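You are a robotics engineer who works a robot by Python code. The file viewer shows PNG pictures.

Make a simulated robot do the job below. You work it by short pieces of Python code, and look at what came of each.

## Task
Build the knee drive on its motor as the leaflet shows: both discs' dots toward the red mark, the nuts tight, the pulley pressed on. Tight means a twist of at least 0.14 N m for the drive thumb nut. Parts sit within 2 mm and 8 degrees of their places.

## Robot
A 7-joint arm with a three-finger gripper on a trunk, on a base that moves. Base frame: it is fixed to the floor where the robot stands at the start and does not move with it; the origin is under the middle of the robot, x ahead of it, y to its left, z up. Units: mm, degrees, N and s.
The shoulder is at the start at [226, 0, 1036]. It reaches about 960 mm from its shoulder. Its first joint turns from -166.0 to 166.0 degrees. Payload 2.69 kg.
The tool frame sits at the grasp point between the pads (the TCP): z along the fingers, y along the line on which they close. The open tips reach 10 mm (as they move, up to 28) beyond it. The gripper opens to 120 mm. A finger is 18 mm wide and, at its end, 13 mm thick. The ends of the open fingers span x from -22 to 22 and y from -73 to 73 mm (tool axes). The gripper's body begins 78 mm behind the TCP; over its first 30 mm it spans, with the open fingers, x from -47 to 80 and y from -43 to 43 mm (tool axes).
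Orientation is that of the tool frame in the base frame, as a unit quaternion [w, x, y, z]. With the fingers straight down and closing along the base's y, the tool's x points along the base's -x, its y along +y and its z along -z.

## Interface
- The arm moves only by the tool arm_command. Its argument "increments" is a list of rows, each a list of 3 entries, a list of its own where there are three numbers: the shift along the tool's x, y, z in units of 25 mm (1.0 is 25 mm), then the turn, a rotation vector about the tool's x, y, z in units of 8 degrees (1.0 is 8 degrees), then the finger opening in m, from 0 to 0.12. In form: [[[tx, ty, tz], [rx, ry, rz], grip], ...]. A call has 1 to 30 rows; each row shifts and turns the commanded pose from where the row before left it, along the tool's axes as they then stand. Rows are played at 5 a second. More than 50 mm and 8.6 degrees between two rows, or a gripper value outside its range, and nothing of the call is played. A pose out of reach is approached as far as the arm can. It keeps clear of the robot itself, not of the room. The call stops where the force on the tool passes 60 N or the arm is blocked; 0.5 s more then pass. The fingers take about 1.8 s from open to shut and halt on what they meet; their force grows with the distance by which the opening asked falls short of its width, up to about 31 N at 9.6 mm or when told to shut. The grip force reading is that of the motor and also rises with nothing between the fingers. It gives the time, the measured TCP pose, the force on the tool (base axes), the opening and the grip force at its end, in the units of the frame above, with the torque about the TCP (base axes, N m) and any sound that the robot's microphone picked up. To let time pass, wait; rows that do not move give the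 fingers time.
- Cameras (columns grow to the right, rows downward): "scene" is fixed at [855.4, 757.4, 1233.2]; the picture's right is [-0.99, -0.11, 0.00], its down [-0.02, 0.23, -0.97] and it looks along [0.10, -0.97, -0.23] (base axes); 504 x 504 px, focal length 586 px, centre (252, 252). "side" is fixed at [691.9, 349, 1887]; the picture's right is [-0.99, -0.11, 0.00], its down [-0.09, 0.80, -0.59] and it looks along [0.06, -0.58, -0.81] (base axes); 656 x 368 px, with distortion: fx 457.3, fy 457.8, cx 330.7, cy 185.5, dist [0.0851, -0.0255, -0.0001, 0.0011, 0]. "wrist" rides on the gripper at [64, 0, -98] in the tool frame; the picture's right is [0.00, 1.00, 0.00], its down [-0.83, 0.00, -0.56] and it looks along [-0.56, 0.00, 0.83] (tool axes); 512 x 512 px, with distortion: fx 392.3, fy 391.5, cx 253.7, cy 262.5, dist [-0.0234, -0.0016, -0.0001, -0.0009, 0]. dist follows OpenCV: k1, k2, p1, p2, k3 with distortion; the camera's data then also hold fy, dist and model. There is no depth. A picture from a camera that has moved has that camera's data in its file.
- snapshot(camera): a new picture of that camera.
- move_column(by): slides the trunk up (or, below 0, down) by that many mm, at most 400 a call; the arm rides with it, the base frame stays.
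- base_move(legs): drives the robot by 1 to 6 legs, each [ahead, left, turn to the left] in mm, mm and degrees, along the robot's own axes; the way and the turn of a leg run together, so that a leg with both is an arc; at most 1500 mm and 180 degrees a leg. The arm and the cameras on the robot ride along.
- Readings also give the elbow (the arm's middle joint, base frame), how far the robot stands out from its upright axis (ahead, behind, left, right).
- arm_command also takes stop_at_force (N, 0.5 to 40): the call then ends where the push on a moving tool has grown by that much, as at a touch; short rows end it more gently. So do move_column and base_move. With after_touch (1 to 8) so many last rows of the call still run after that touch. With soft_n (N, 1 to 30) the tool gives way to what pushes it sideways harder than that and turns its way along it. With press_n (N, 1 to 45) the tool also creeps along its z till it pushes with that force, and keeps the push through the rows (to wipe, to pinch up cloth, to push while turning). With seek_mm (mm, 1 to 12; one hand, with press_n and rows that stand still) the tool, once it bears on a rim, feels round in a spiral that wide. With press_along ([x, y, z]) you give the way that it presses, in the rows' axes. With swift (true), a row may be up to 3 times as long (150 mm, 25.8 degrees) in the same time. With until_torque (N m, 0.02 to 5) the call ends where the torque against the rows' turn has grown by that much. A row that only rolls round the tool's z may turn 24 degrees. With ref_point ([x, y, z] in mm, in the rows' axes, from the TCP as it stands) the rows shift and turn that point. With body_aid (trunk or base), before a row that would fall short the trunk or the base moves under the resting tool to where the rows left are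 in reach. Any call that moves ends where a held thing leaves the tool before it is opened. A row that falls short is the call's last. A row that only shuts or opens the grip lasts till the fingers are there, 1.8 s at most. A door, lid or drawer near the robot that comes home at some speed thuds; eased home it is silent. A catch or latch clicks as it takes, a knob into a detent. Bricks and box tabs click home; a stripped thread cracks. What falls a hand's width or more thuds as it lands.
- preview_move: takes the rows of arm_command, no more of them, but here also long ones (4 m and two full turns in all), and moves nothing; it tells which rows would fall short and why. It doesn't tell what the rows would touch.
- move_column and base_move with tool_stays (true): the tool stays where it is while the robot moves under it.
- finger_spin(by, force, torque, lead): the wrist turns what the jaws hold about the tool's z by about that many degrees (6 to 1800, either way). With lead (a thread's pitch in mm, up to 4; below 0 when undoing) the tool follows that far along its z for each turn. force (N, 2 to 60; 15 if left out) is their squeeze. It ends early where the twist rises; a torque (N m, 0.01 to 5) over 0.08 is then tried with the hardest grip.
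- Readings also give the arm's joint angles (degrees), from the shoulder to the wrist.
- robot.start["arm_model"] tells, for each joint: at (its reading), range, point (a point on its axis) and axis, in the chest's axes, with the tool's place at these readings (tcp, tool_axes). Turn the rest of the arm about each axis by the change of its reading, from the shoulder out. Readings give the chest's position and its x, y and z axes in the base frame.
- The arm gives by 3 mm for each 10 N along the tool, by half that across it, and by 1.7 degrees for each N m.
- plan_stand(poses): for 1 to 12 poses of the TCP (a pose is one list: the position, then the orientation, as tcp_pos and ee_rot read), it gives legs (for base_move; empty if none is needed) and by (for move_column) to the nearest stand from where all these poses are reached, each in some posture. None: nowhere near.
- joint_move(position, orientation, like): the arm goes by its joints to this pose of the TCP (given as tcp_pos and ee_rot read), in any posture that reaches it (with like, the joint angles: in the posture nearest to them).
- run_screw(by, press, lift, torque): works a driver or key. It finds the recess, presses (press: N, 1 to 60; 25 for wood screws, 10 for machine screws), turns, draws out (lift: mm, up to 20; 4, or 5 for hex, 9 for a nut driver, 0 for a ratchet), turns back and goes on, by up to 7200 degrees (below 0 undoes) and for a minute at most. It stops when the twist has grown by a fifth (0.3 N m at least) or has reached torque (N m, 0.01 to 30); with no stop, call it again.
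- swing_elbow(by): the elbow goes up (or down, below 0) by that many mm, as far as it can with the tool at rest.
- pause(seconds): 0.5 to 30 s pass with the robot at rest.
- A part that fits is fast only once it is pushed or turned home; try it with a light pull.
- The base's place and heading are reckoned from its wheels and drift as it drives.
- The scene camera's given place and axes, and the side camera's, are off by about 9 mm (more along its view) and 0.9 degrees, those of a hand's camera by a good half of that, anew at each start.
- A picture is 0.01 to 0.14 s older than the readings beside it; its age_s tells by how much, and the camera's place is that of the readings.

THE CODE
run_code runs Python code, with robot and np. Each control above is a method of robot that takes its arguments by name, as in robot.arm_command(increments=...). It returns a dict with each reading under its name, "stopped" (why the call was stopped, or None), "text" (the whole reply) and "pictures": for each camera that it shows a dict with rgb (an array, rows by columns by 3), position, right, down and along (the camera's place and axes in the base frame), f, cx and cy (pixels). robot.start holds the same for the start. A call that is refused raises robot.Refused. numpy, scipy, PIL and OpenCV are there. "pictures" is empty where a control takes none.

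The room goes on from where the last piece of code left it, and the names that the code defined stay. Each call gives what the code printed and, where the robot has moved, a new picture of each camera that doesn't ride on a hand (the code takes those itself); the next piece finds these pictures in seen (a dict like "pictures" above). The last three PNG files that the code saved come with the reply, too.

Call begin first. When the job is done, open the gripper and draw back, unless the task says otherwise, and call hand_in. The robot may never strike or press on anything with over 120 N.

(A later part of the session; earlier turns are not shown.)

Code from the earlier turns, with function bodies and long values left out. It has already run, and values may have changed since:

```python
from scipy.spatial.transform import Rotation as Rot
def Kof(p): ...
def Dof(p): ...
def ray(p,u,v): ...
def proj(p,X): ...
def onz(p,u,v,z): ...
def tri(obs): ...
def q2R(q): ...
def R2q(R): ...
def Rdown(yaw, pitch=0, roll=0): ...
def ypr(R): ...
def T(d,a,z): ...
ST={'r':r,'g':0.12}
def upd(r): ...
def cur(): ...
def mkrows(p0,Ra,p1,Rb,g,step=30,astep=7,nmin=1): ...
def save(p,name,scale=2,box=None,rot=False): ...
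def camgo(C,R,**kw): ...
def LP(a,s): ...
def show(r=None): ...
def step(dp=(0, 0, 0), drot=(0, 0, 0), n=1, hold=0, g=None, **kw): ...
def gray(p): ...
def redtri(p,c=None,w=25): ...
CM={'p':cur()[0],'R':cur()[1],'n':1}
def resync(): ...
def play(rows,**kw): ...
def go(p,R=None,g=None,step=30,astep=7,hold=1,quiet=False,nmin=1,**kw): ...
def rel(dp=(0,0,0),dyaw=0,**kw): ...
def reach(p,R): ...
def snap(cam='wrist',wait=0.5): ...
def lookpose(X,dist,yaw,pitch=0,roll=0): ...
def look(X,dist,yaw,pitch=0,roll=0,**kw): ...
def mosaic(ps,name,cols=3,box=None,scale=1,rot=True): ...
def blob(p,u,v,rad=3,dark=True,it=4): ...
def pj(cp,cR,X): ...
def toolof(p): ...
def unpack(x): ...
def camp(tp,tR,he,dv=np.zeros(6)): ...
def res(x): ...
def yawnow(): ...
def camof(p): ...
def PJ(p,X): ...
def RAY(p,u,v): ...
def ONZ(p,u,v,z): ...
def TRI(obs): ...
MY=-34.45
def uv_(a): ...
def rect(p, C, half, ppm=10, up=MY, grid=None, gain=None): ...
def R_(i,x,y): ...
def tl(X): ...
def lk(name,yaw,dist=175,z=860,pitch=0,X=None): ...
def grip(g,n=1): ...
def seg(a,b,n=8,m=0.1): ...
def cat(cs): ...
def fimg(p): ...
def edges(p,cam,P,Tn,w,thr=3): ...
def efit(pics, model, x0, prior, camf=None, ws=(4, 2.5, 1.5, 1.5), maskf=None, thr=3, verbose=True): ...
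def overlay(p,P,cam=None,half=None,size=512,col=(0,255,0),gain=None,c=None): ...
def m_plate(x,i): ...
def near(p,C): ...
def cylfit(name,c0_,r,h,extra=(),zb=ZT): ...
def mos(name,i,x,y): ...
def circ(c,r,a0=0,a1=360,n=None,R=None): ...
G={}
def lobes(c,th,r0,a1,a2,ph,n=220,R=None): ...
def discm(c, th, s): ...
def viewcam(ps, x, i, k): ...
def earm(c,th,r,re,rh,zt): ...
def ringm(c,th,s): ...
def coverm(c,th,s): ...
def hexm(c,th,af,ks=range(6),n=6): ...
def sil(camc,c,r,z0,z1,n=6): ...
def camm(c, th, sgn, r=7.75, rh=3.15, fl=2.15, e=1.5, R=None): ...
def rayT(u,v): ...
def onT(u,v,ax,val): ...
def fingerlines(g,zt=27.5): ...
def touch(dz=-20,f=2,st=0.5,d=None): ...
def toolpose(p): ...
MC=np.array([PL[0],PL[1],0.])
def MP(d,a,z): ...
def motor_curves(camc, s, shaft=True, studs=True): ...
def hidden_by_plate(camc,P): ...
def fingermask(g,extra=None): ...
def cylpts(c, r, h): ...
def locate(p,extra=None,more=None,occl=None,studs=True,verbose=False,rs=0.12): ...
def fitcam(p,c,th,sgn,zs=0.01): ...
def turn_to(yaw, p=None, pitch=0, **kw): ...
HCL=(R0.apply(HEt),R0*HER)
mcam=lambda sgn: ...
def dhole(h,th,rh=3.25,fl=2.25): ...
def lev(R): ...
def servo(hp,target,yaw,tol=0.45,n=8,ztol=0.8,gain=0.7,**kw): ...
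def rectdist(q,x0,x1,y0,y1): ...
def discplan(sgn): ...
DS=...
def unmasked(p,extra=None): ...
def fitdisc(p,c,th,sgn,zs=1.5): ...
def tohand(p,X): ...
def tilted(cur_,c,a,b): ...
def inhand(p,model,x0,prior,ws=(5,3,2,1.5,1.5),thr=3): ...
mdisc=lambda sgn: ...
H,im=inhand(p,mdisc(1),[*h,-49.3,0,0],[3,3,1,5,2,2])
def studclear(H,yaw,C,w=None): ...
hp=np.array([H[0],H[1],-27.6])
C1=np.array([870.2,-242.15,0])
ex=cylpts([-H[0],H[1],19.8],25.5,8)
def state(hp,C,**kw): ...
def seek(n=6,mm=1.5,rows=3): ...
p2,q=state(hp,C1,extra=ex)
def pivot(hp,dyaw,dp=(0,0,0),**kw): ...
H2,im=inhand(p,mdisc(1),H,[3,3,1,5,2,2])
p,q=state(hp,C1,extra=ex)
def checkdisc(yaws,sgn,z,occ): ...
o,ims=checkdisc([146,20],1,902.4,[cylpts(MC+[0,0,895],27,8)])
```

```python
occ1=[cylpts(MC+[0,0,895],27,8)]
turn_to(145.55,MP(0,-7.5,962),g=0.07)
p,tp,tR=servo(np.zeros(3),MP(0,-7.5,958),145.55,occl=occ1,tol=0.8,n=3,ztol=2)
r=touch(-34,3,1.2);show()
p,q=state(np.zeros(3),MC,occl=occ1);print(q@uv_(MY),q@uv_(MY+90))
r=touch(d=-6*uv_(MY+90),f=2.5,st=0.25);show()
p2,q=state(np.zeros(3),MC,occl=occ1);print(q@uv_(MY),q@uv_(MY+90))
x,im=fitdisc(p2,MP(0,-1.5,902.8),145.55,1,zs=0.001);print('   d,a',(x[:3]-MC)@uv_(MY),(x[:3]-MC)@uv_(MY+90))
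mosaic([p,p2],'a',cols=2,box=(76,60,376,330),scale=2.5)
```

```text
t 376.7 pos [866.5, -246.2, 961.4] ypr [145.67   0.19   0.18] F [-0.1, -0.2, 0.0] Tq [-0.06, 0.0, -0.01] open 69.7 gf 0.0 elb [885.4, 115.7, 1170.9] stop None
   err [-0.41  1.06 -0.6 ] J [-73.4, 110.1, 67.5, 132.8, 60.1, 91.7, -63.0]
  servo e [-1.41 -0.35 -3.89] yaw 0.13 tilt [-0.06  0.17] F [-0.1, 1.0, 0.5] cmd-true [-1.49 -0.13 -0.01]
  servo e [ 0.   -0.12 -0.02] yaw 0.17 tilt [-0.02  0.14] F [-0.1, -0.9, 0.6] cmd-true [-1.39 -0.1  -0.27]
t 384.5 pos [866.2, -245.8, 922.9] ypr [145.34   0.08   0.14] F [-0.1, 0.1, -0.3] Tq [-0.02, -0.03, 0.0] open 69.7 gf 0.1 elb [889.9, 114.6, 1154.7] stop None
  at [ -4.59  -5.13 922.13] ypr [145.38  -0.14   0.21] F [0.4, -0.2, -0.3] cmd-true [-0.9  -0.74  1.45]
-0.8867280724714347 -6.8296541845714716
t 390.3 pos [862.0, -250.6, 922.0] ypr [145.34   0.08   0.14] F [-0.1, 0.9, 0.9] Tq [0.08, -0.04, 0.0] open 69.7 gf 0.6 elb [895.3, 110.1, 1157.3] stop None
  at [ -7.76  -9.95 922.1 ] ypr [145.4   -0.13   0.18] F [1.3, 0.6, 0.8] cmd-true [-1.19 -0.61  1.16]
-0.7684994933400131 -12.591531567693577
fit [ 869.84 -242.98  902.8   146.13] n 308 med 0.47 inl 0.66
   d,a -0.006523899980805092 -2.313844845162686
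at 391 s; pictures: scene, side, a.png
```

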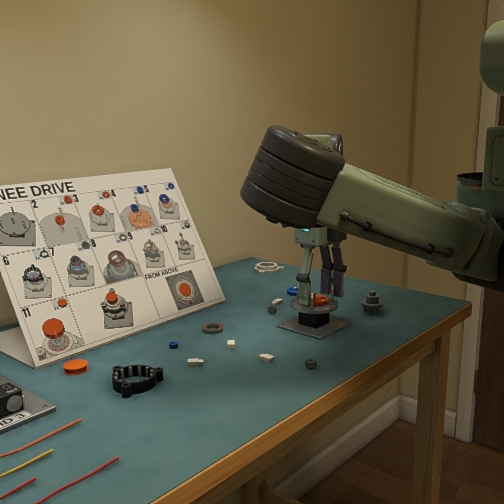

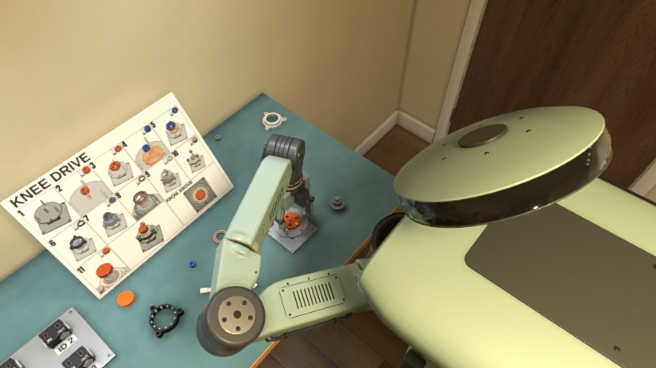

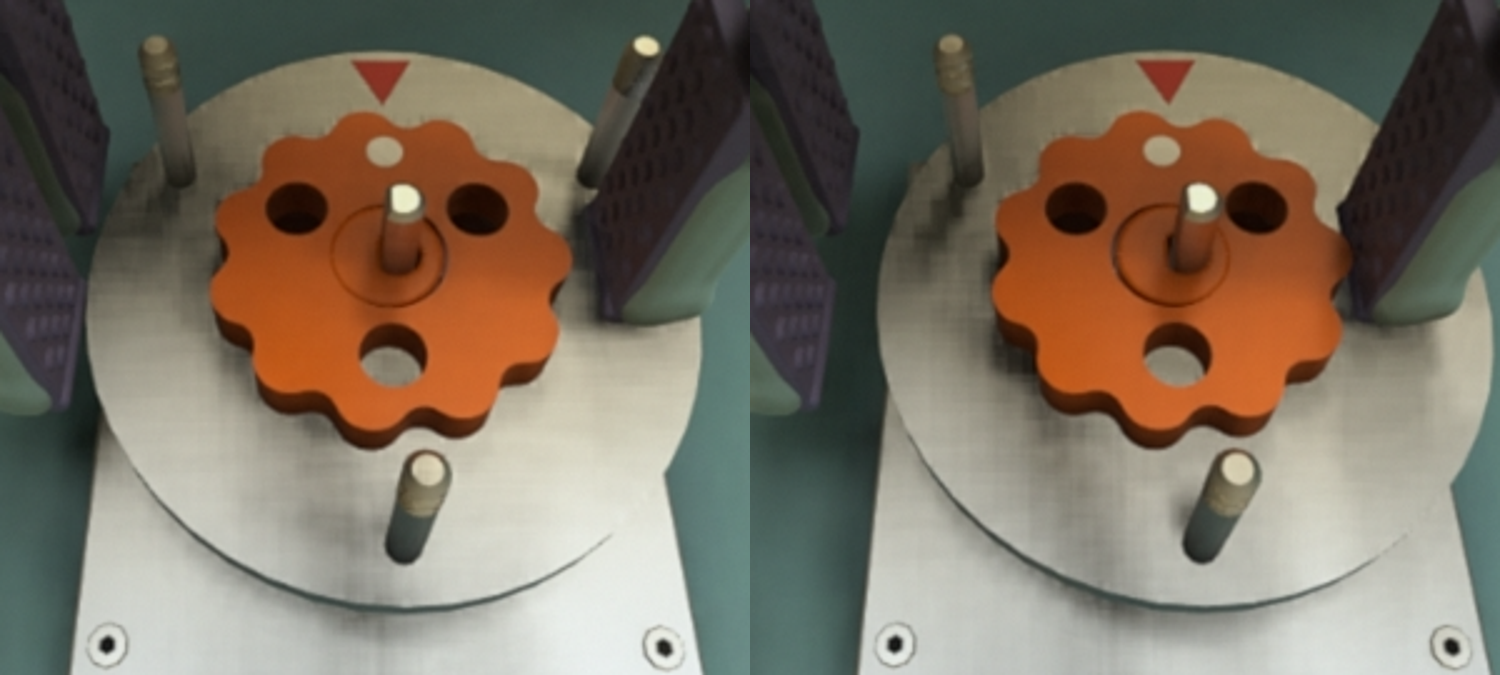

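```python
for s_ in (1,-1): DS[s_][[0,5,7]]*=0.992
rel(3*uv_(MY+90),quiet=True);r=touch(40,4,1.4)
turn_to(MY,MP(0,9.5,962),g=0.078)
p,tp,tR=servo(np.zeros(3),MP(0,9.5,958),MY,occl=occ1,tol=0.8,n=3,ztol=2)
r=touch(-34,3,1.2);show()
def discnow(sgn,z,occ):
    p=snap();tp,tR=locate(p,occl=occ)
    x,im=fitdisc(p,MP(0,-1.5*sgn,z),145.55,sgn,zs=0.001)
    da=np.array([(x[:3]-MC)@uv_(MY),(x[:3]-MC)@uv_(MY+90)]);print('   disc d,a',da,'ang',round(x[3],2),'tool',(tp-MC)@uv_(MY),(tp-MC)@uv_(MY+90),tp[2],ypr(tR),'open',p['open']);return p,da,x[3],tp,im
p,da,an,tp,im=discnow(1,902.8,occ1)
mosaic([p],'a',cols=2,box=(76,60,376,330),scale=2.5)
```

```text
t 403.5 pos [876.6, -234.0, 962.1] ypr [-34.19  -0.14   0.08] F [-0.2, 0.2, 0.3] Tq [0.0, -0.01, -0.05] open 77.9 gf 0.1 elb [900.3, 122.2, 1124.1] stop None
   err [ 0.08 -0.76  0.1 ] J [-72.6, 102.1, 64.7, 132.6, 63.6, 99.6, 115.8]
  servo e [-0.21 -0.26 -4.53] yaw -0.28 tilt [-0.04  0.02] F [0.4, -0.1, 0.2] cmd-true [-0.19 -0.41 -0.51]
  servo e [-0.22 -0.26 -0.51] yaw -0.31 tilt [-0.04 -0.01] F [-0.6, -0.4, -0.6] cmd-true [-0.38 -0.58 -0.7 ]
t 411.1 pos [877.4, -233.7, 924.6] ypr [-34.19   0.03  -0.11] F [1.0, -0.3, -0.5] Tq [0.01, -0.06, 0.03] open 77.9 gf 0.0 elb [901.7, 123.4, 1106.2] stop None
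fit [ 869.82 -242.87  902.8   146.12] n 309 med 0.19 inl 0.97
   disc d,a [-0.08 -2.23] ang 146.12 tool 0.1289699388389602 9.713313125191206 923.364743275098 [-34.17  -0.01  -0.  ] open 77.9
at 412 s; pictures: scene, side, a.png
```

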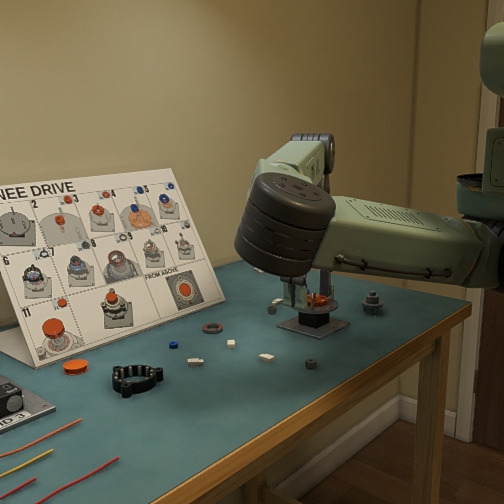

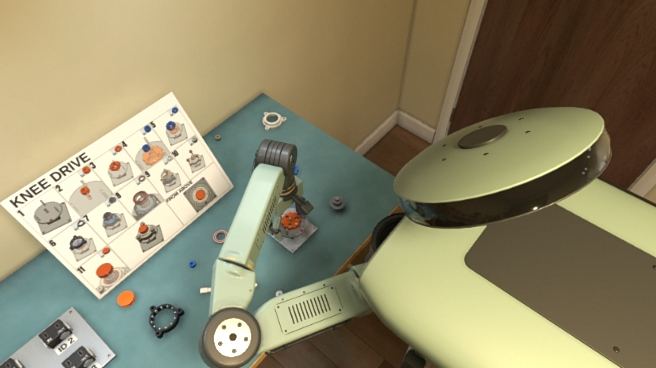

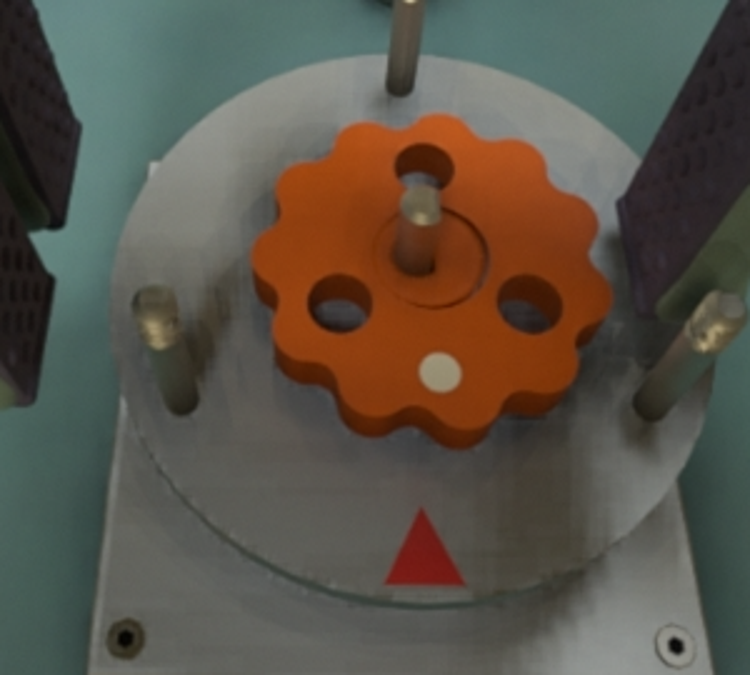

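```python
g=0.0712
for k in range(4):
    grip(g,2);p,da,an,tp,im=discnow(1,902.8,occ1)
    if da[1]>-1.68: break
    g-=min(0.001,2*(-1.55-da[1])/1000*0.9)
grip(0.079,1);r=touch(40,4,1.4)
p=look(MC+[0,0,905],180,-20,quiet=True);p,da,an,tp,im=discnow(1,902.8,occ1)
mosaic([im],'a',rot=False)
```

```text
fit [ 870.36 -242.11  902.8   146.06] n 304 med 0.22 inl 0.95
   disc d,a [-0.07 -1.3 ] ang 146.06 tool 0.1449503655681383 9.726956570086042 923.387171941573 [-34.16  -0.07  -0.02] open 70.5
fit [ 870.3 -242.1  902.8  146.1] n 337 med 0.17 inl 0.93
   disc d,a [-0.13 -1.33] ang 146.1 tool -34.73456855309136 -9.996457855465405 956.1086555656012 [-20.04   0.18   0.09] open 79.1
at 422 s; pictures: scene, side, a.png
```

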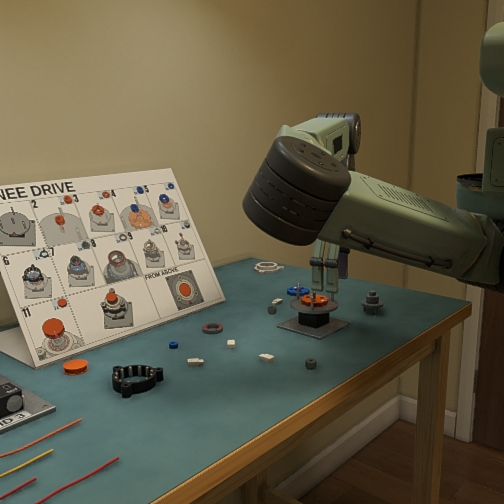

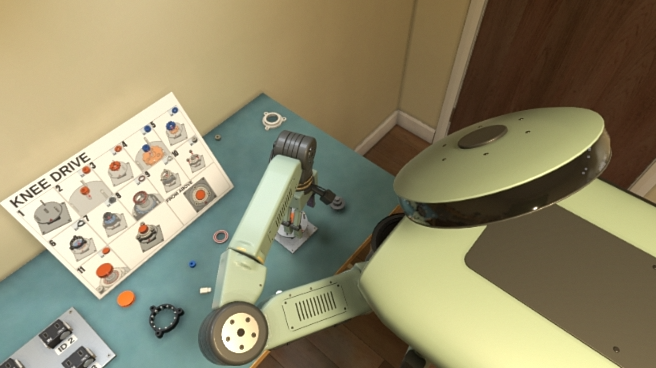

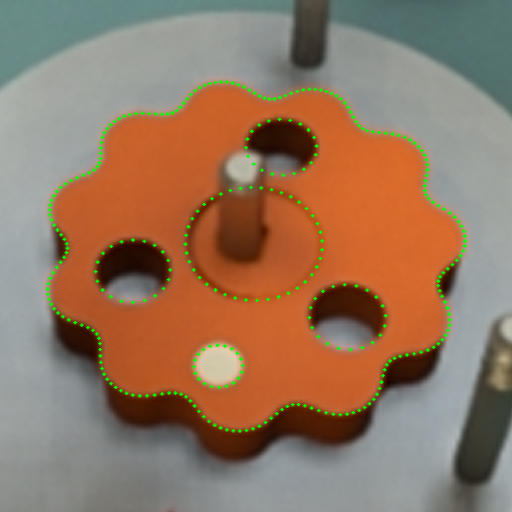

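```python
bc=G['bcamD'][:3].copy();bth=18.3;yaw=-4.45+(bth+124.45)
rel([0,0,20],quiet=True)
turn_to(yaw,[bc[0]-20,bc[1]+10,975],g=0.03)
go([bc[0],bc[1],898],step=12)
def flatangle(p,x,sgn,z):
    h=x[:3]-sgn*1.5*uv_(x[3]);m=lambda x,i:dhole([x[0],x[1],z],x[2],x[3],x[4])
    return efit([p],m,[h[0],h[1],x[3],3.25,2.25],[1,1,15,.3,.3],ws=(2.5,2,1.5,1.5))
p=snap();x,im=fitcam(p,bc,bth,-1);h=tohand(p,x[:3]);print(h,flatangle(p,x,-1,858)[2]-ypr(toolpose(p)[1])[0])
e=h.copy();e[2]=0
go(CM['p']+lev(CM['R']).apply(e)*0.7+[0,0,-14],step=3,stop_at_force=3)
r=touch(-12,2,0.4);show()
rel([0,0,1.5],quiet=True)
p2=snap();x,im2=fitcam(p2,bc,bth,-1);h=tohand(p2,x[:3]);fa=flatangle(p2,x,-1,858);print(h,fa[2]-ypr(toolpose(p2)[1])[0],tohand(p2,[fa[0],fa[1],858]))
mosaic([im,im2],'a',rot=False)
```

```text
t 428.0 pos [1079.9, -109.7, 974.6] ypr [138.06   0.07   0.15] F [0.2, 0.5, 0.3] Tq [0.0, -0.01, 0.0] open 30.0 gf 0.1 elb [844.5, 160.0, 1170.6] stop None
   err [ 0.27  1.36 -0.4 ] J [-84.4, 111.8, 80.5, 102.2, 66.4, 94.2, -12.0]
t 429.7 pos [1100.4, -121.8, 897.6] ypr [137.91   0.21   0.08] F [0.0, 0.2, -0.1] Tq [0.0, -0.01, 0.01] open 30.0 gf 0.1 elb [866.1, 155.6, 1133.5] stop None
   err [ 0.77 -0.74 -0.4 ] J [-80.8, 106.5, 88.3, 102.5, 73.3, 88.1, -13.1]
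fit [1099.29 -119.01  858.     16.51] n 82 med 0.21 inl 0.93
fit [1100.8  -118.61   17.5     3.33    2.41] n 54 med 0.04 inl 1.0
[  2.78  -0.98 -40.24] -120.43813089563304
t 431.7 pos [1099.3, -119.9, 883.7] ypr [137.91   0.11   0.04] F [0.2, 0.2, 0.3] Tq [-0.01, -0.02, -0.02] open 30.0 gf 0.1 elb [866.0, 157.5, 1130.7] stop None
   err [ 0.51 -0.5  -0.22] J [-81.1, 105.6, 89.5, 103.2, 74.6, 86.9, -13.2]
t 435.6 pos [1098.6, -119.6, 878.4] ypr [137.91   0.11   0.04] F [0.1, -0.1, 1.2] Tq [0.0, 0.02, 0.01] open 30.0 gf 0.0 elb [866.0, 154.4, 1125.7] stop stopped in row 17: the force on the tool changed by as much as was asked; the commanded pose now lies on the row's line, as far along as the tool got
fit [1099.45 -120.1   858.     10.9 ] n 71 med 0.51 inl 0.58
fit [1100.62 -120.08   12.08    3.4     2.62] n 54 med 0.05 inl 1.0
[ -0.06  -0.29 -22.42] -125.81629332733792 [ -0.91  -1.08 -22.42]
at 437 s; pictures: scene, side, a.png
```

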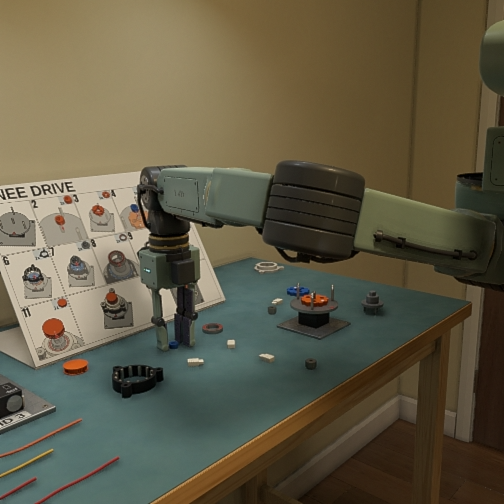

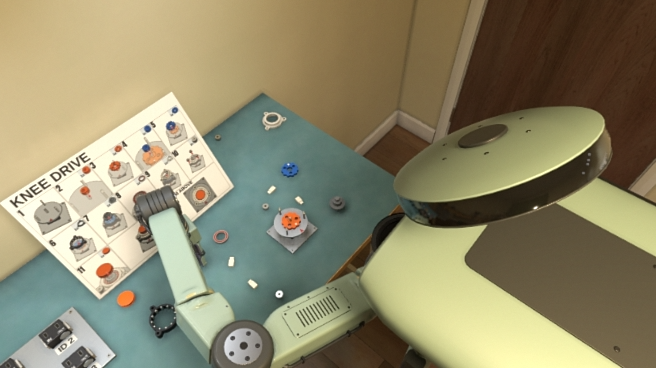

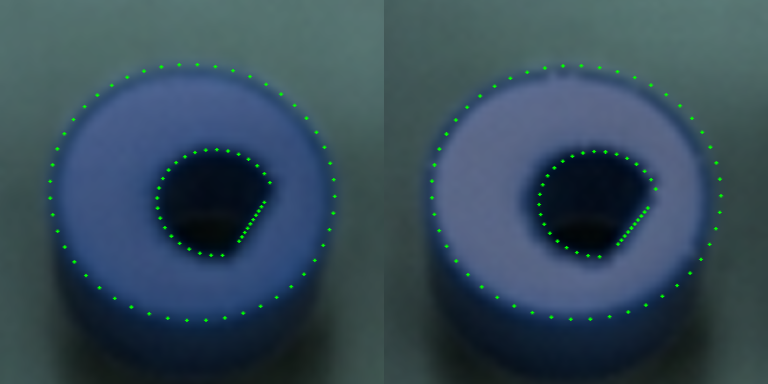

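```python
grip(0.007,3);show()
p0_=snap()
rel([0,0,30],step=8,quiet=True)
p=snap()
ims=[]
for q in (p2,p0_,p):
    m=lambda x:cat([circ(x[:3],x[3],n=48)])
    x,im=inhand(q,m,[0.4,0,-21.3,7.5],[2,2,.001,.5],ws=(3,2,1.5));
    x2,im=inhand(q,lambda x:dhole([x[0],x[1],-21.3],x[2],x[3],x[4]),[x[0]-.75,x[1]-1.3,-120,3.35,2.35],[1,1,15,.2,.2],ws=(2.5,2,1.5,1.5))
    print('ecc angle',np.degrees(np.arctan2(*(x2[:2]-x[:2])[::-1])),np.linalg.norm(x2[:2]-x[:2]))
    ims.append(overlay(q,cat([m(x),dhole([x2[0],x2[1],-21.3],*x2[2:])])[0],HCL,size=512,gain=.8))
mosaic(ims,'a',rot=False)
```

```text
t 438.2 pos [1099.3, -120.5, 880.6] ypr [137.91   0.11   0.04] F [-0.5, -0.1, -0.3] Tq [-0.02, -0.01, -0.01] open 14.8 gf 18.2 elb [868.2, 157.4, 1126.4] stop None
fit [ -0.51   0.21 -21.3    7.56] n 46 med 0.19 inl 0.74
fit [  -1.52   -1.03 -125.76    3.37    2.59] n 54 med 0.06 inl 1.0
ecc angle -129.2931955340602 1.603337915456343
fit [ -0.52   0.46 -21.3    7.54] n 23 med 0.12 inl 1.0
fit [  -1.54   -0.8  -121.68    3.43    2.71] n 54 med 0.1 inl 0.94
ecc angle -129.07701338470076 1.62365168839575
fit [ -0.54   0.48 -21.3    7.41] n 24 med 0.07 inl 1.0
fit [  -1.45   -0.85 -131.87    3.38    2.58] n 54 med 0.17 inl 0.76
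ecc angle -124.19791225652061 1.6142604313871547
at 440 s; pictures: scene, side, a.png
```

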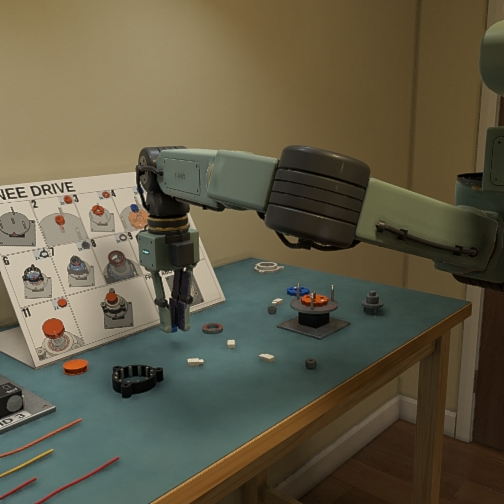

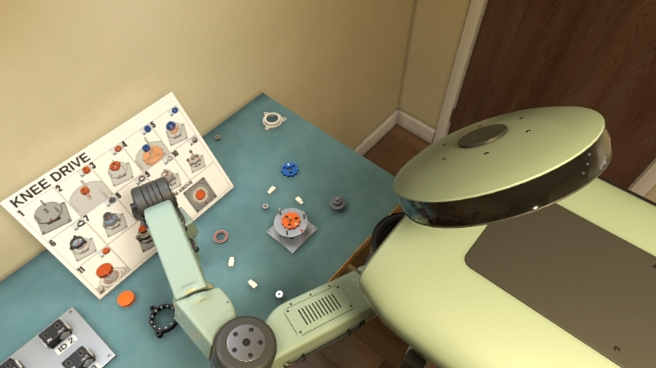

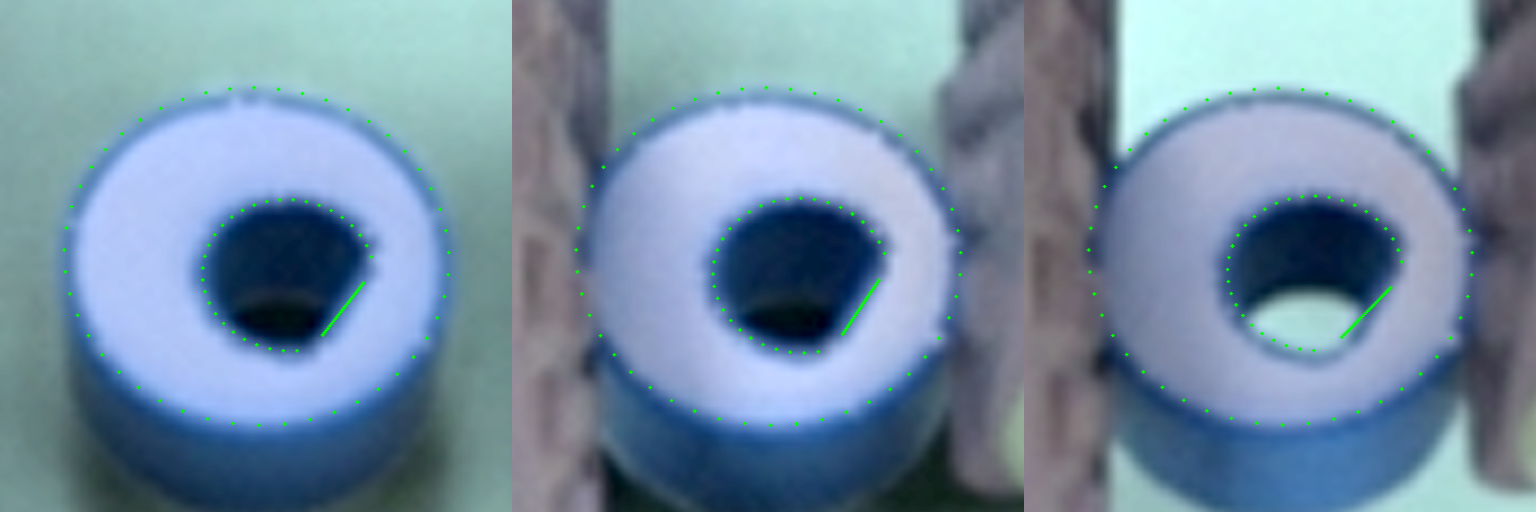

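```python
yaw=-1.45;hp=np.array([-1.5,-0.8,-29.3]);ex=cylpts([0.5,0.5,21.3],8,8)
rel([0,0,55],step=15,quiet=True)
P=MC-lev(Rdown(yaw)).apply([hp[0],hp[1],0])
turn_to(yaw,[P[0],P[1],965],step=20)
p,tp,tR=servo(hp,MC+[0,0,926],yaw,extra=ex,occl=occ1,tol=0.8,n=3,ztol=2)
p,tp,tR=servo(hp,MC+[0,0,918.3],yaw,extra=ex,occl=occ1,tol=0.55,n=6)
r=touch(-6,4,0.4);show()
p2,q=state(hp,MC,extra=ex,occl=occ1)
mosaic([p,p2],'a',cols=2,box=(166,100,326,280),scale=4)
```

```text
t 446.0 pos [873.8, -240.4, 963.7] ypr [-1.49  0.35 -0.11] F [-0.5, -0.1, 0.0] Tq [-0.01, 0.0, 0.04] open 14.8 gf 18.3 elb [900.3, 116.2, 1128.0] stop None
   err [ 1.13 -0.09 -1.3 ] J [-71.5, 103.2, 64.9, 132.8, 63.3, 98.5, 81.8]
  servo e [-0.13  0.43 -8.02] yaw -0.08 tilt [ 0.29 -0.25] F [-0.7, 0.1, 0.0] cmd-true [0.25 0.28 1.41]
  servo e [0.03 0.46 0.16] yaw -0.13 tilt [ 0.23 -0.23] F [0.4, -0.1, 0.0] cmd-true [0.33 0.47 1.13]
  servo e [ 0.03  0.46 -7.56] yaw -0.13 tilt [ 0.23 -0.24] F [-0.1, -0.4, 0.0] cmd-true [0.33 0.47 1.11]
  servo e [ 1.09 -0.43  0.29] yaw -0.14 tilt [ 0.27 -0.26] F [-0.3, -0.4, 0.0] cmd-true [1.08 0.27 1.3 ]
  servo e [-0.03  0.42 -0.77] yaw -0.14 tilt [ 0.3  -0.27] F [0.2, -0.9, -0.3] cmd-true [0.6  0.51 0.34]
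t 453.5 pos [872.8, -240.3, 946.3] ypr [-1.37  0.12 -0.11] F [0.0, -0.4, 0.6] Tq [-0.04, 0.02, 0.01] open 14.8 gf 18.4 elb [902.1, 114.8, 1119.9] stop stopped in row 12: the force on the tool changed by as much as was asked; the commanded pose now lies on the row's line, as far along as the tool got
  at [  1.04  -0.63 916.87] ypr [-1.32  0.28 -0.26] F [-0.1, -0.3, -0.1] cmd-true [-0.42  0.72  0.13]
at 454 s; pictures: scene, side, a.png
```

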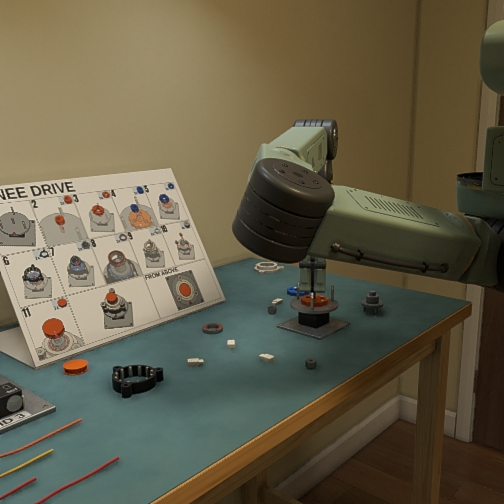

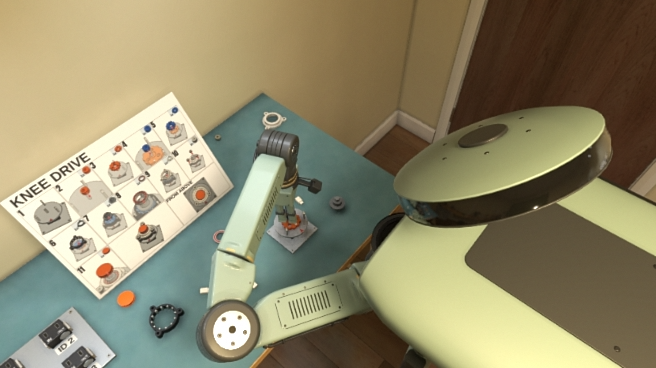

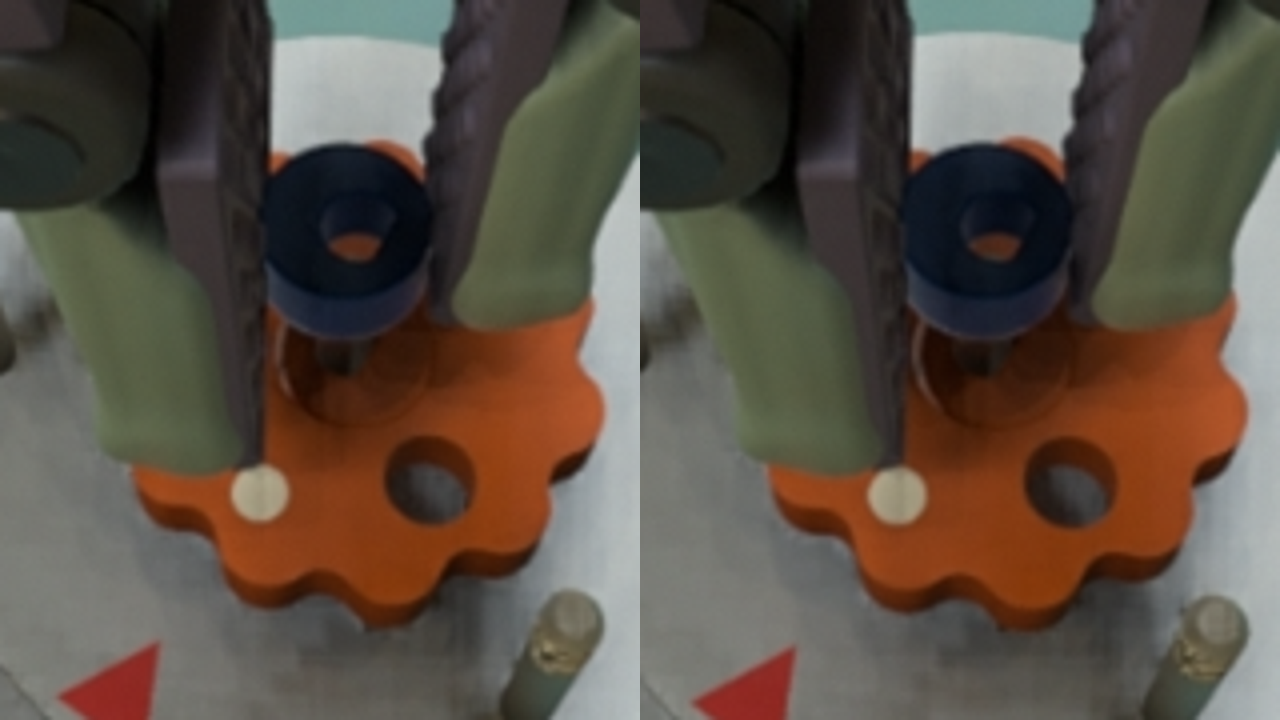

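```python
def insert(hp,C,zin,tries=5,f=4,depth=4,**kw):
    # repeat: correct sideways by the picture, lower gently; until the point is below zin
    p,q=state(hp,C,**kw)
    for k in range(tries):
        if q[2]<zin: break
        rel([-q[0]*0.75,-q[1]*0.75,0.6],quiet=True)
        r=touch(-depth,f,0.3)
        p,q=state(hp,C,**kw)
    return p,q
p,q=insert(hp,MC,915.2,extra=ex,occl=occ1)
mosaic([p],'a',cols=2,box=(166,100,326,280),scale=4)
```

```text
at [  1.05  -0.65 916.87] ypr [-1.32  0.29 -0.25] F [-0.7, 1.2, 1.4] cmd-true [-0.42  0.74  0.13]
  at [  0.26   0.16 913.05] ypr [-1.34  0.11 -0.29] F [-3.3, -1.1, 0.9] cmd-true [-0.5   0.26  0.85]
at 459 s; pictures: scene, side, a.png
```

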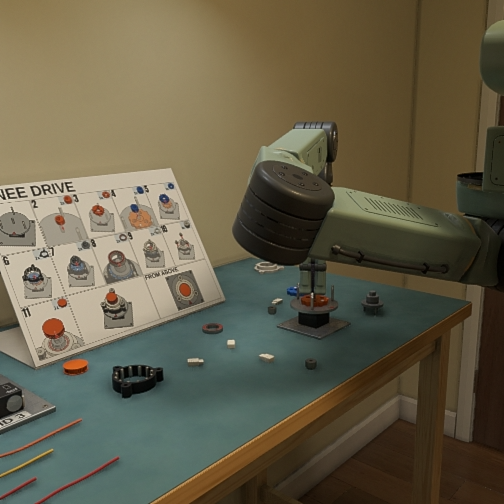

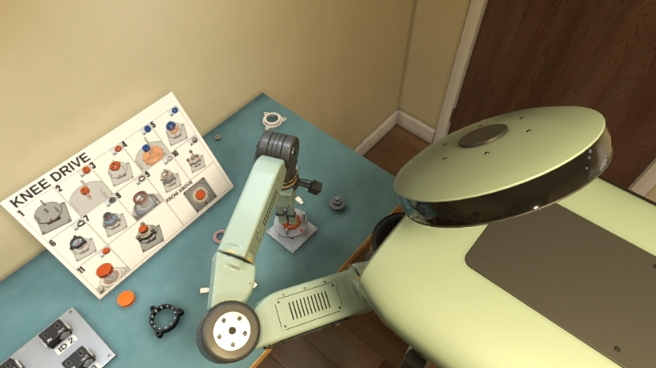

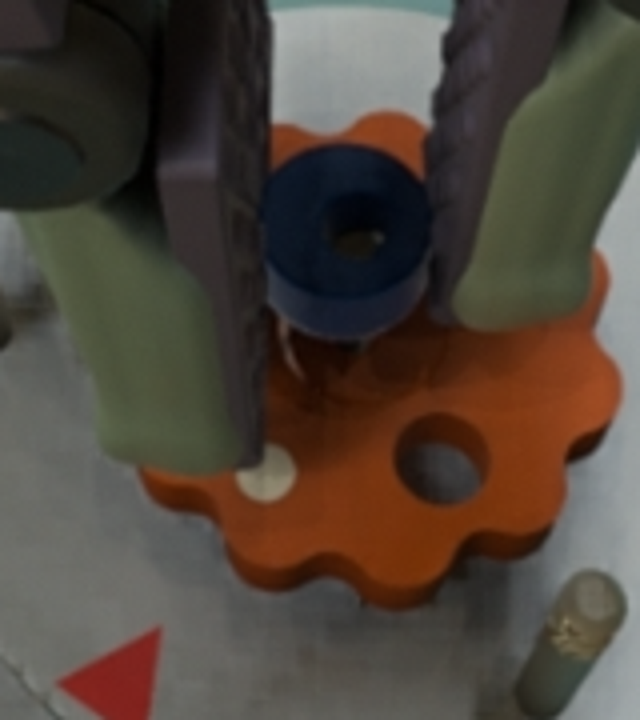

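```python
rel([-0.6,-0.2,0],quiet=True)
r=touch(-8,6,0.5);show()
p,q=state(hp,MC,extra=ex,occl=occ1)
if q[2]>903.3:
    r=touch(-5,4,0.3);show()
    p,q=state(hp,MC,extra=ex,occl=occ1)
if q[2]<903.6:
    grip(0.023,2);r=touch(35,4,1.3)
    p=look(MC+[0,0,905],180,-15,quiet=True);p,da,an,tp,im=discnow(1,902.8,occ1)
    xx=efit([p],lambda x,i:circ(x[:3],7.6,near(p,MC)-130,near(p,MC)+130),MP(0,1.5,910.8),[1,1,.001]);print((xx-MC)@uv_(MY),(xx-MC)@uv_(MY+90))
    mosaic([im,overlay(p,circ(xx,7.6)[0],size=512)],'a',rot=False)
```

```text
t 462.5 pos [873.1, -240.9, 935.9] ypr [-1.26  0.46 -0.11] F [1.4, -0.7, 0.8] Tq [0.0, -0.06, 0.02] open 14.8 gf 18.4 elb [904.6, 117.6, 1115.2] stop None
  at [ -0.3    0.07 905.99] ypr [-1.27  0.35 -0.28] F [1.8, -0.7, 0.1] cmd-true [0.03 0.   0.01]
t 466.3 pos [873.1, -240.0, 932.1] ypr [-1.26  0.23  0.  ] F [0.0, 1.2, 0.5] Tq [0.03, -0.01, 0.04] open 14.5 gf 18.3 elb [903.4, 118.3, 1114.7] stop stopped in row 14: the force on the tool changed by as much as was asked; the commanded pose now lies on the row's line, as far along as the tool got
  at [ -0.32  -0.04 902.89] ypr [-1.24  0.29 -0.27] F [2.4, 0.0, 0.1] cmd-true [ 0.02  0.11 -0.1 ]
fit [ 870.33 -242.13  902.8   146.04] n 167 med 0.17 inl 0.94
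   disc d,a [-0.08 -1.34] ang 146.04 tool -34.45403419478301 -11.33279840058641 955.5169679274978 [-14.74  -0.1    0.06] open 22.8
fit [ 871.61 -239.74  910.8 ] n 43 med 0.13 inl 0.93
-0.37611023131219357 1.3646846264362729
at 475 s; pictures: scene, side, a.png
```

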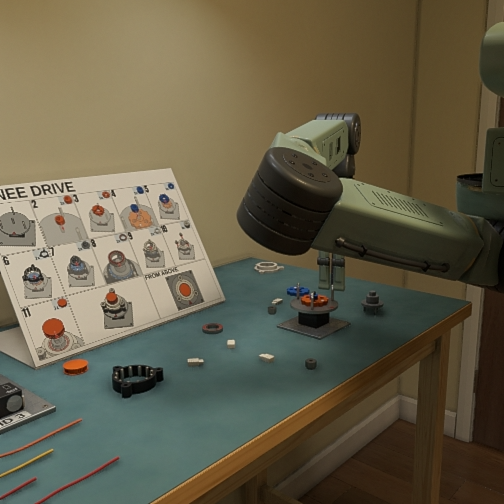

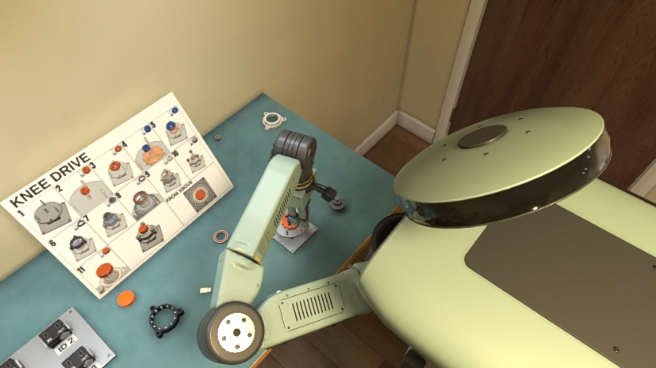

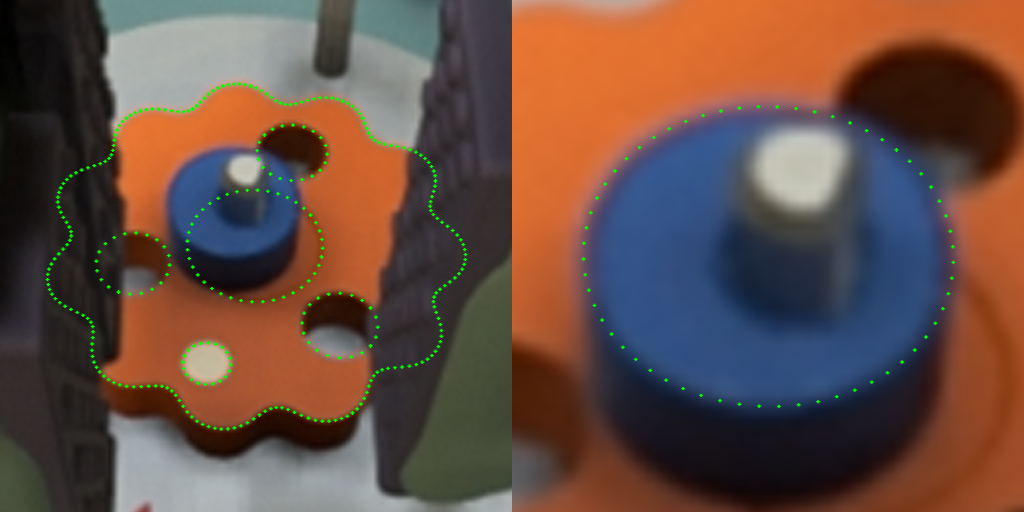

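```python
bd=G['bdisc'][:3].copy();bd[2]=858;bth=G['bdisc'][3];yaw=78.7+(bth-145.55)+360
want=np.array([-4.5,-0.4,0]);P=bd-lev(Rdown(yaw)).apply(want);print(yaw)
rel([0,0,15],quiet=True)
turn_to(yaw,[P[0],P[1],972],g=0.064)
go([P[0],P[1],898],step=15)
p=snap();x,im=fitdisc(p,bd,bth,-1);h=tohand(p,x[:3]);print(h,x[3]-ypr(toolpose(p)[1])[0])
e=h-want;e[2]=0
go(CM['p']+lev(CM['R']).apply(e)*0.6+[0,0,-14],step=3,stop_at_force=3)
r=touch(-12,2,0.4);show()
rel([0,0,1.5],quiet=True)
for k in range(4):
    p2=snap();x,im2=fitdisc(p2,bd,bth,-1);h=tohand(p2,x[:3]);an=(x[3]-ypr(toolpose(p2)[1])[0]);print(h,an)
    e=h-want;e[2]=0
    if np.abs(e).max()<0.6: break
    go(CM['p']+lev(CM['R']).apply(e)*0.8,quiet=True)
grip(0.041,3);show()
rel([0,0,25],step=6,quiet=True)
p=snap();H,im=inhand(p,mdisc(-1),[*h,an,0,0],[3,3,1,5,2,2]);show()
mosaic([im],'a',rot=False)
print(145.55-H[3],studclear(H,145.55-H[3],MP(0,1.5,0)))
```

```text
224.5454471676037
t 484.4 pos [908.2, -443.1, 971.4] ypr [-135.33    0.3     0.12] F [0.4, -0.3, 0.7] Tq [0.0, 0.0, 0.01] open 63.5 gf 0.1 elb [944.1, -83.1, 1171.2] stop None
   err [ 0.9  -1.21 -0.6 ] J [-38.0, 111.2, 81.1, 102.7, 67.3, 93.2, -145.3]
t 485.7 pos [907.6, -441.4, 896.9] ypr [-135.44    0.3     0.13] F [-0.4, -0.1, 0.4] Tq [-0.02, 0.0, 0.02] open 63.5 gf 0.0 elb [955.2, -83.6, 1144.1] stop None
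   err [ 0.3   0.49 -1.1 ] J [-38.2, 106.6, 87.9, 107.5, 73.4, 86.7, -147.2]
fit [ 908.47 -437.75  859.06  -68.76] n 340 med 0.09 inl 0.99
[ -3.84  -2.38 -38.65] 66.72493273906282
t 487.8 pos [907.5, -440.7, 882.8] ypr [-135.44    0.3     0.13] F [-1.1, -0.2, -0.3] Tq [0.0, -0.02, 0.0] open 63.5 gf 0.1 elb [955.1, -85.0, 1137.1] stop None
   err [ 1.26  0.52 -0.98] J [-38.2, 105.8, 89.3, 108.2, 74.7, 85.5, -147.7]
t 492.1 pos [904.2, -442.2, 876.8] ypr [-135.44    0.3     0.13] F [0.1, -0.1, 0.1] Tq [-0.01, 0.03, 0.02] open 63.5 gf 0.1 elb [955.5, -82.5, 1134.5] stop stopped in row 19: the force on the tool changed by as much as was asked; the commanded pose now lies on the row's line, as far along as the tool got
fit [ 909.07 -437.52  859.36  -68.69] n 340 med 0.1 inl 1.0
[ -4.38  -0.91 -19.51] 66.74911650142471
t 494.9 pos [906.1, -441.3, 878.6] ypr [-135.44    0.3     0.13] F [-0.1, -0.2, -0.1] Tq [-0.02, -0.02, 0.03] open 48.6 gf 18.4 elb [954.1, -81.0, 1132.5] stop None
fit [ -4.3   -0.12 -19.53  66.48  -0.18   0.5 ] n 263 med 0.12 inl 0.97
t 496.7 pos [905.5, -440.8, 903.4] ypr [-135.44    0.3     0.13] F [-0.1, 0.0, -0.6] Tq [-0.01, 0.0, -0.01] open 48.6 gf 18.1 elb [954.4, -80.6, 1143.9] stop None
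79.07355488598405 [ 8.55 18.85  2.58]
at 497 s; pictures: scene, side, a.png
```

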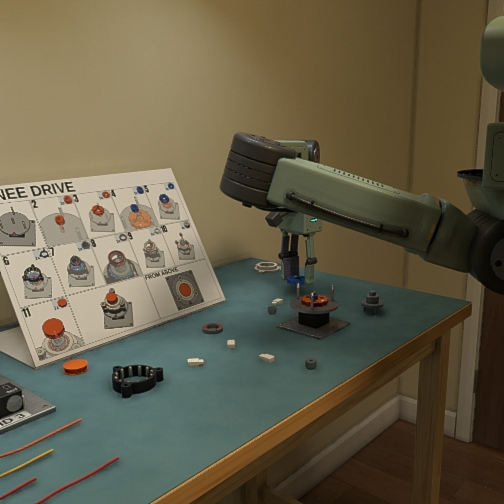

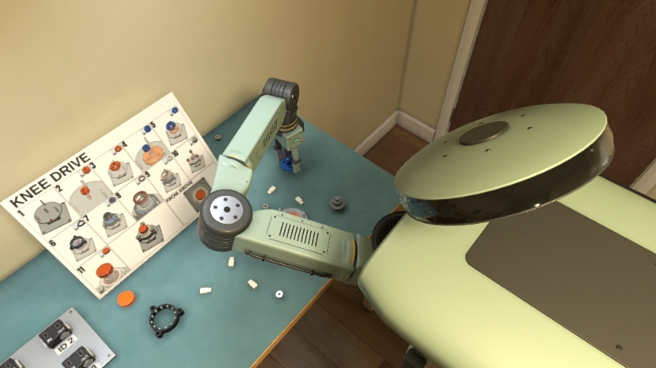

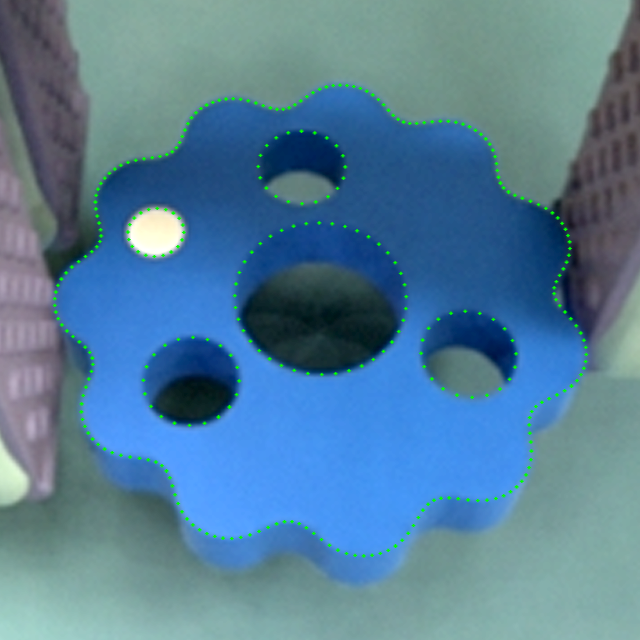

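```python
yaw=145.55-H[3];hp=np.array([-4.17,-0.12,-27.8]);C2=MP(-0.35,1.38,0);ex=cylpts([4.2,-0.1,19.8],25.5,8)
rel([0,0,66],step=15,quiet=True)
P=C2-lev(Rdown(yaw)).apply([hp[0],hp[1],0])
turn_to(yaw,[P[0],P[1],968],step=20)
kw=dict(extra=ex,occl=occ1)
p,tp,tR=servo(hp,C2+[0,0,929],yaw,tol=0.7,n=4,ztol=1.5,**kw)
H2,im=inhand(p,mdisc(-1),H,[3,3,1,5,2,2])
r=touch(-16,3,0.8);show()
if not r['stopped']:
    p,tp,tR=servo(hp,C2+[0,0,912.2],yaw,tol=0.5,n=5,ztol=1.0,**kw)
    r=touch(-5,4,0.3);show()
    p2,q=insert(hp,C2,909.5,tries=3,**kw)
mosaic([p,p2],'a',cols=2,box=(106,60,376,330),scale=2.8)
```

```text
t 503.1 pos [873.1, -235.8, 967.4] ypr [79.04  0.34 -0.13] F [0.0, -0.4, 0.6] Tq [-0.04, 0.03, 0.02] open 48.6 gf 18.1 elb [903.4, 115.1, 1133.0] stop None
   err [ 0.78 -0.18 -0.6 ] J [-72.1, 103.0, 65.0, 133.0, 63.3, 98.8, 1.7]
  servo e [ -1.26   1.49 -10.09] yaw 0.0 tilt [ 0.06 -0.09] F [0.9, 0.7, -0.5] cmd-true [-1.05  1.47  0.98]
  servo e [-0.    0.31  0.93] yaw -0.01 tilt [ 0.05 -0.05] F [-0.2, -0.4, -0.9] cmd-true [-0.78  1.65  1.54]
fit [ -4.28  -0.11 -19.59  66.43  -0.27   0.41] n 276 med 0.12 inl 0.96
t 509.4 pos [871.3, -233.0, 941.2] ypr [79.13  0.34 -0.13] F [-0.5, -0.2, -0.2] Tq [0.01, 0.03, -0.01] open 48.6 gf 18.2 elb [898.1, 122.8, 1122.2] stop None
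  servo e [ 0.06 -0.91 -0.57] yaw 0.0 tilt [-0.02 -0.06] F [-0.5, 0.7, -0.5] cmd-true [-0.77  0.65  0.8 ]
  servo e [ 0.09 -0.92  0.49] yaw -0.01 tilt [-0.02 -0.06] F [0.7, 0.2, 0.3] cmd-true [-0.76  0.06  1.14]
  servo e [ 0.97  0.17 -0.52] yaw -0.01 tilt [-0.02 -0.06] F [0.5, 0.2, 0.0] cmd-true [0.04 0.48 0.5 ]
  servo e [-0.21  1.19 -1.51] yaw -0.01 tilt [ 0.   -0.06] F [-1.0, 0.4, 0.0] cmd-true [-0.4   1.31 -0.76]
  servo e [-0.07 -0.24 -0.02] yaw 0.0 tilt [-0.02 -0.05] F [0.6, -1.0, 0.3] cmd-true [-0.41  0.52 -0.07]
t 517.9 pos [871.7, -234.8, 934.4] ypr [79.13  0.34 -0.13] F [-0.1, -0.1, 0.2] Tq [0.05, -0.03, -0.02] open 48.6 gf 18.4 elb [902.7, 119.9, 1118.3] stop None
  at [  0.12  -0.65 906.78] ypr [79.09  0.06 -0.02] F [0.2, 0.8, 0.7] cmd-true [-0.51  1.45  0.26]
at 518 s; pictures: scene, side, a.png
```

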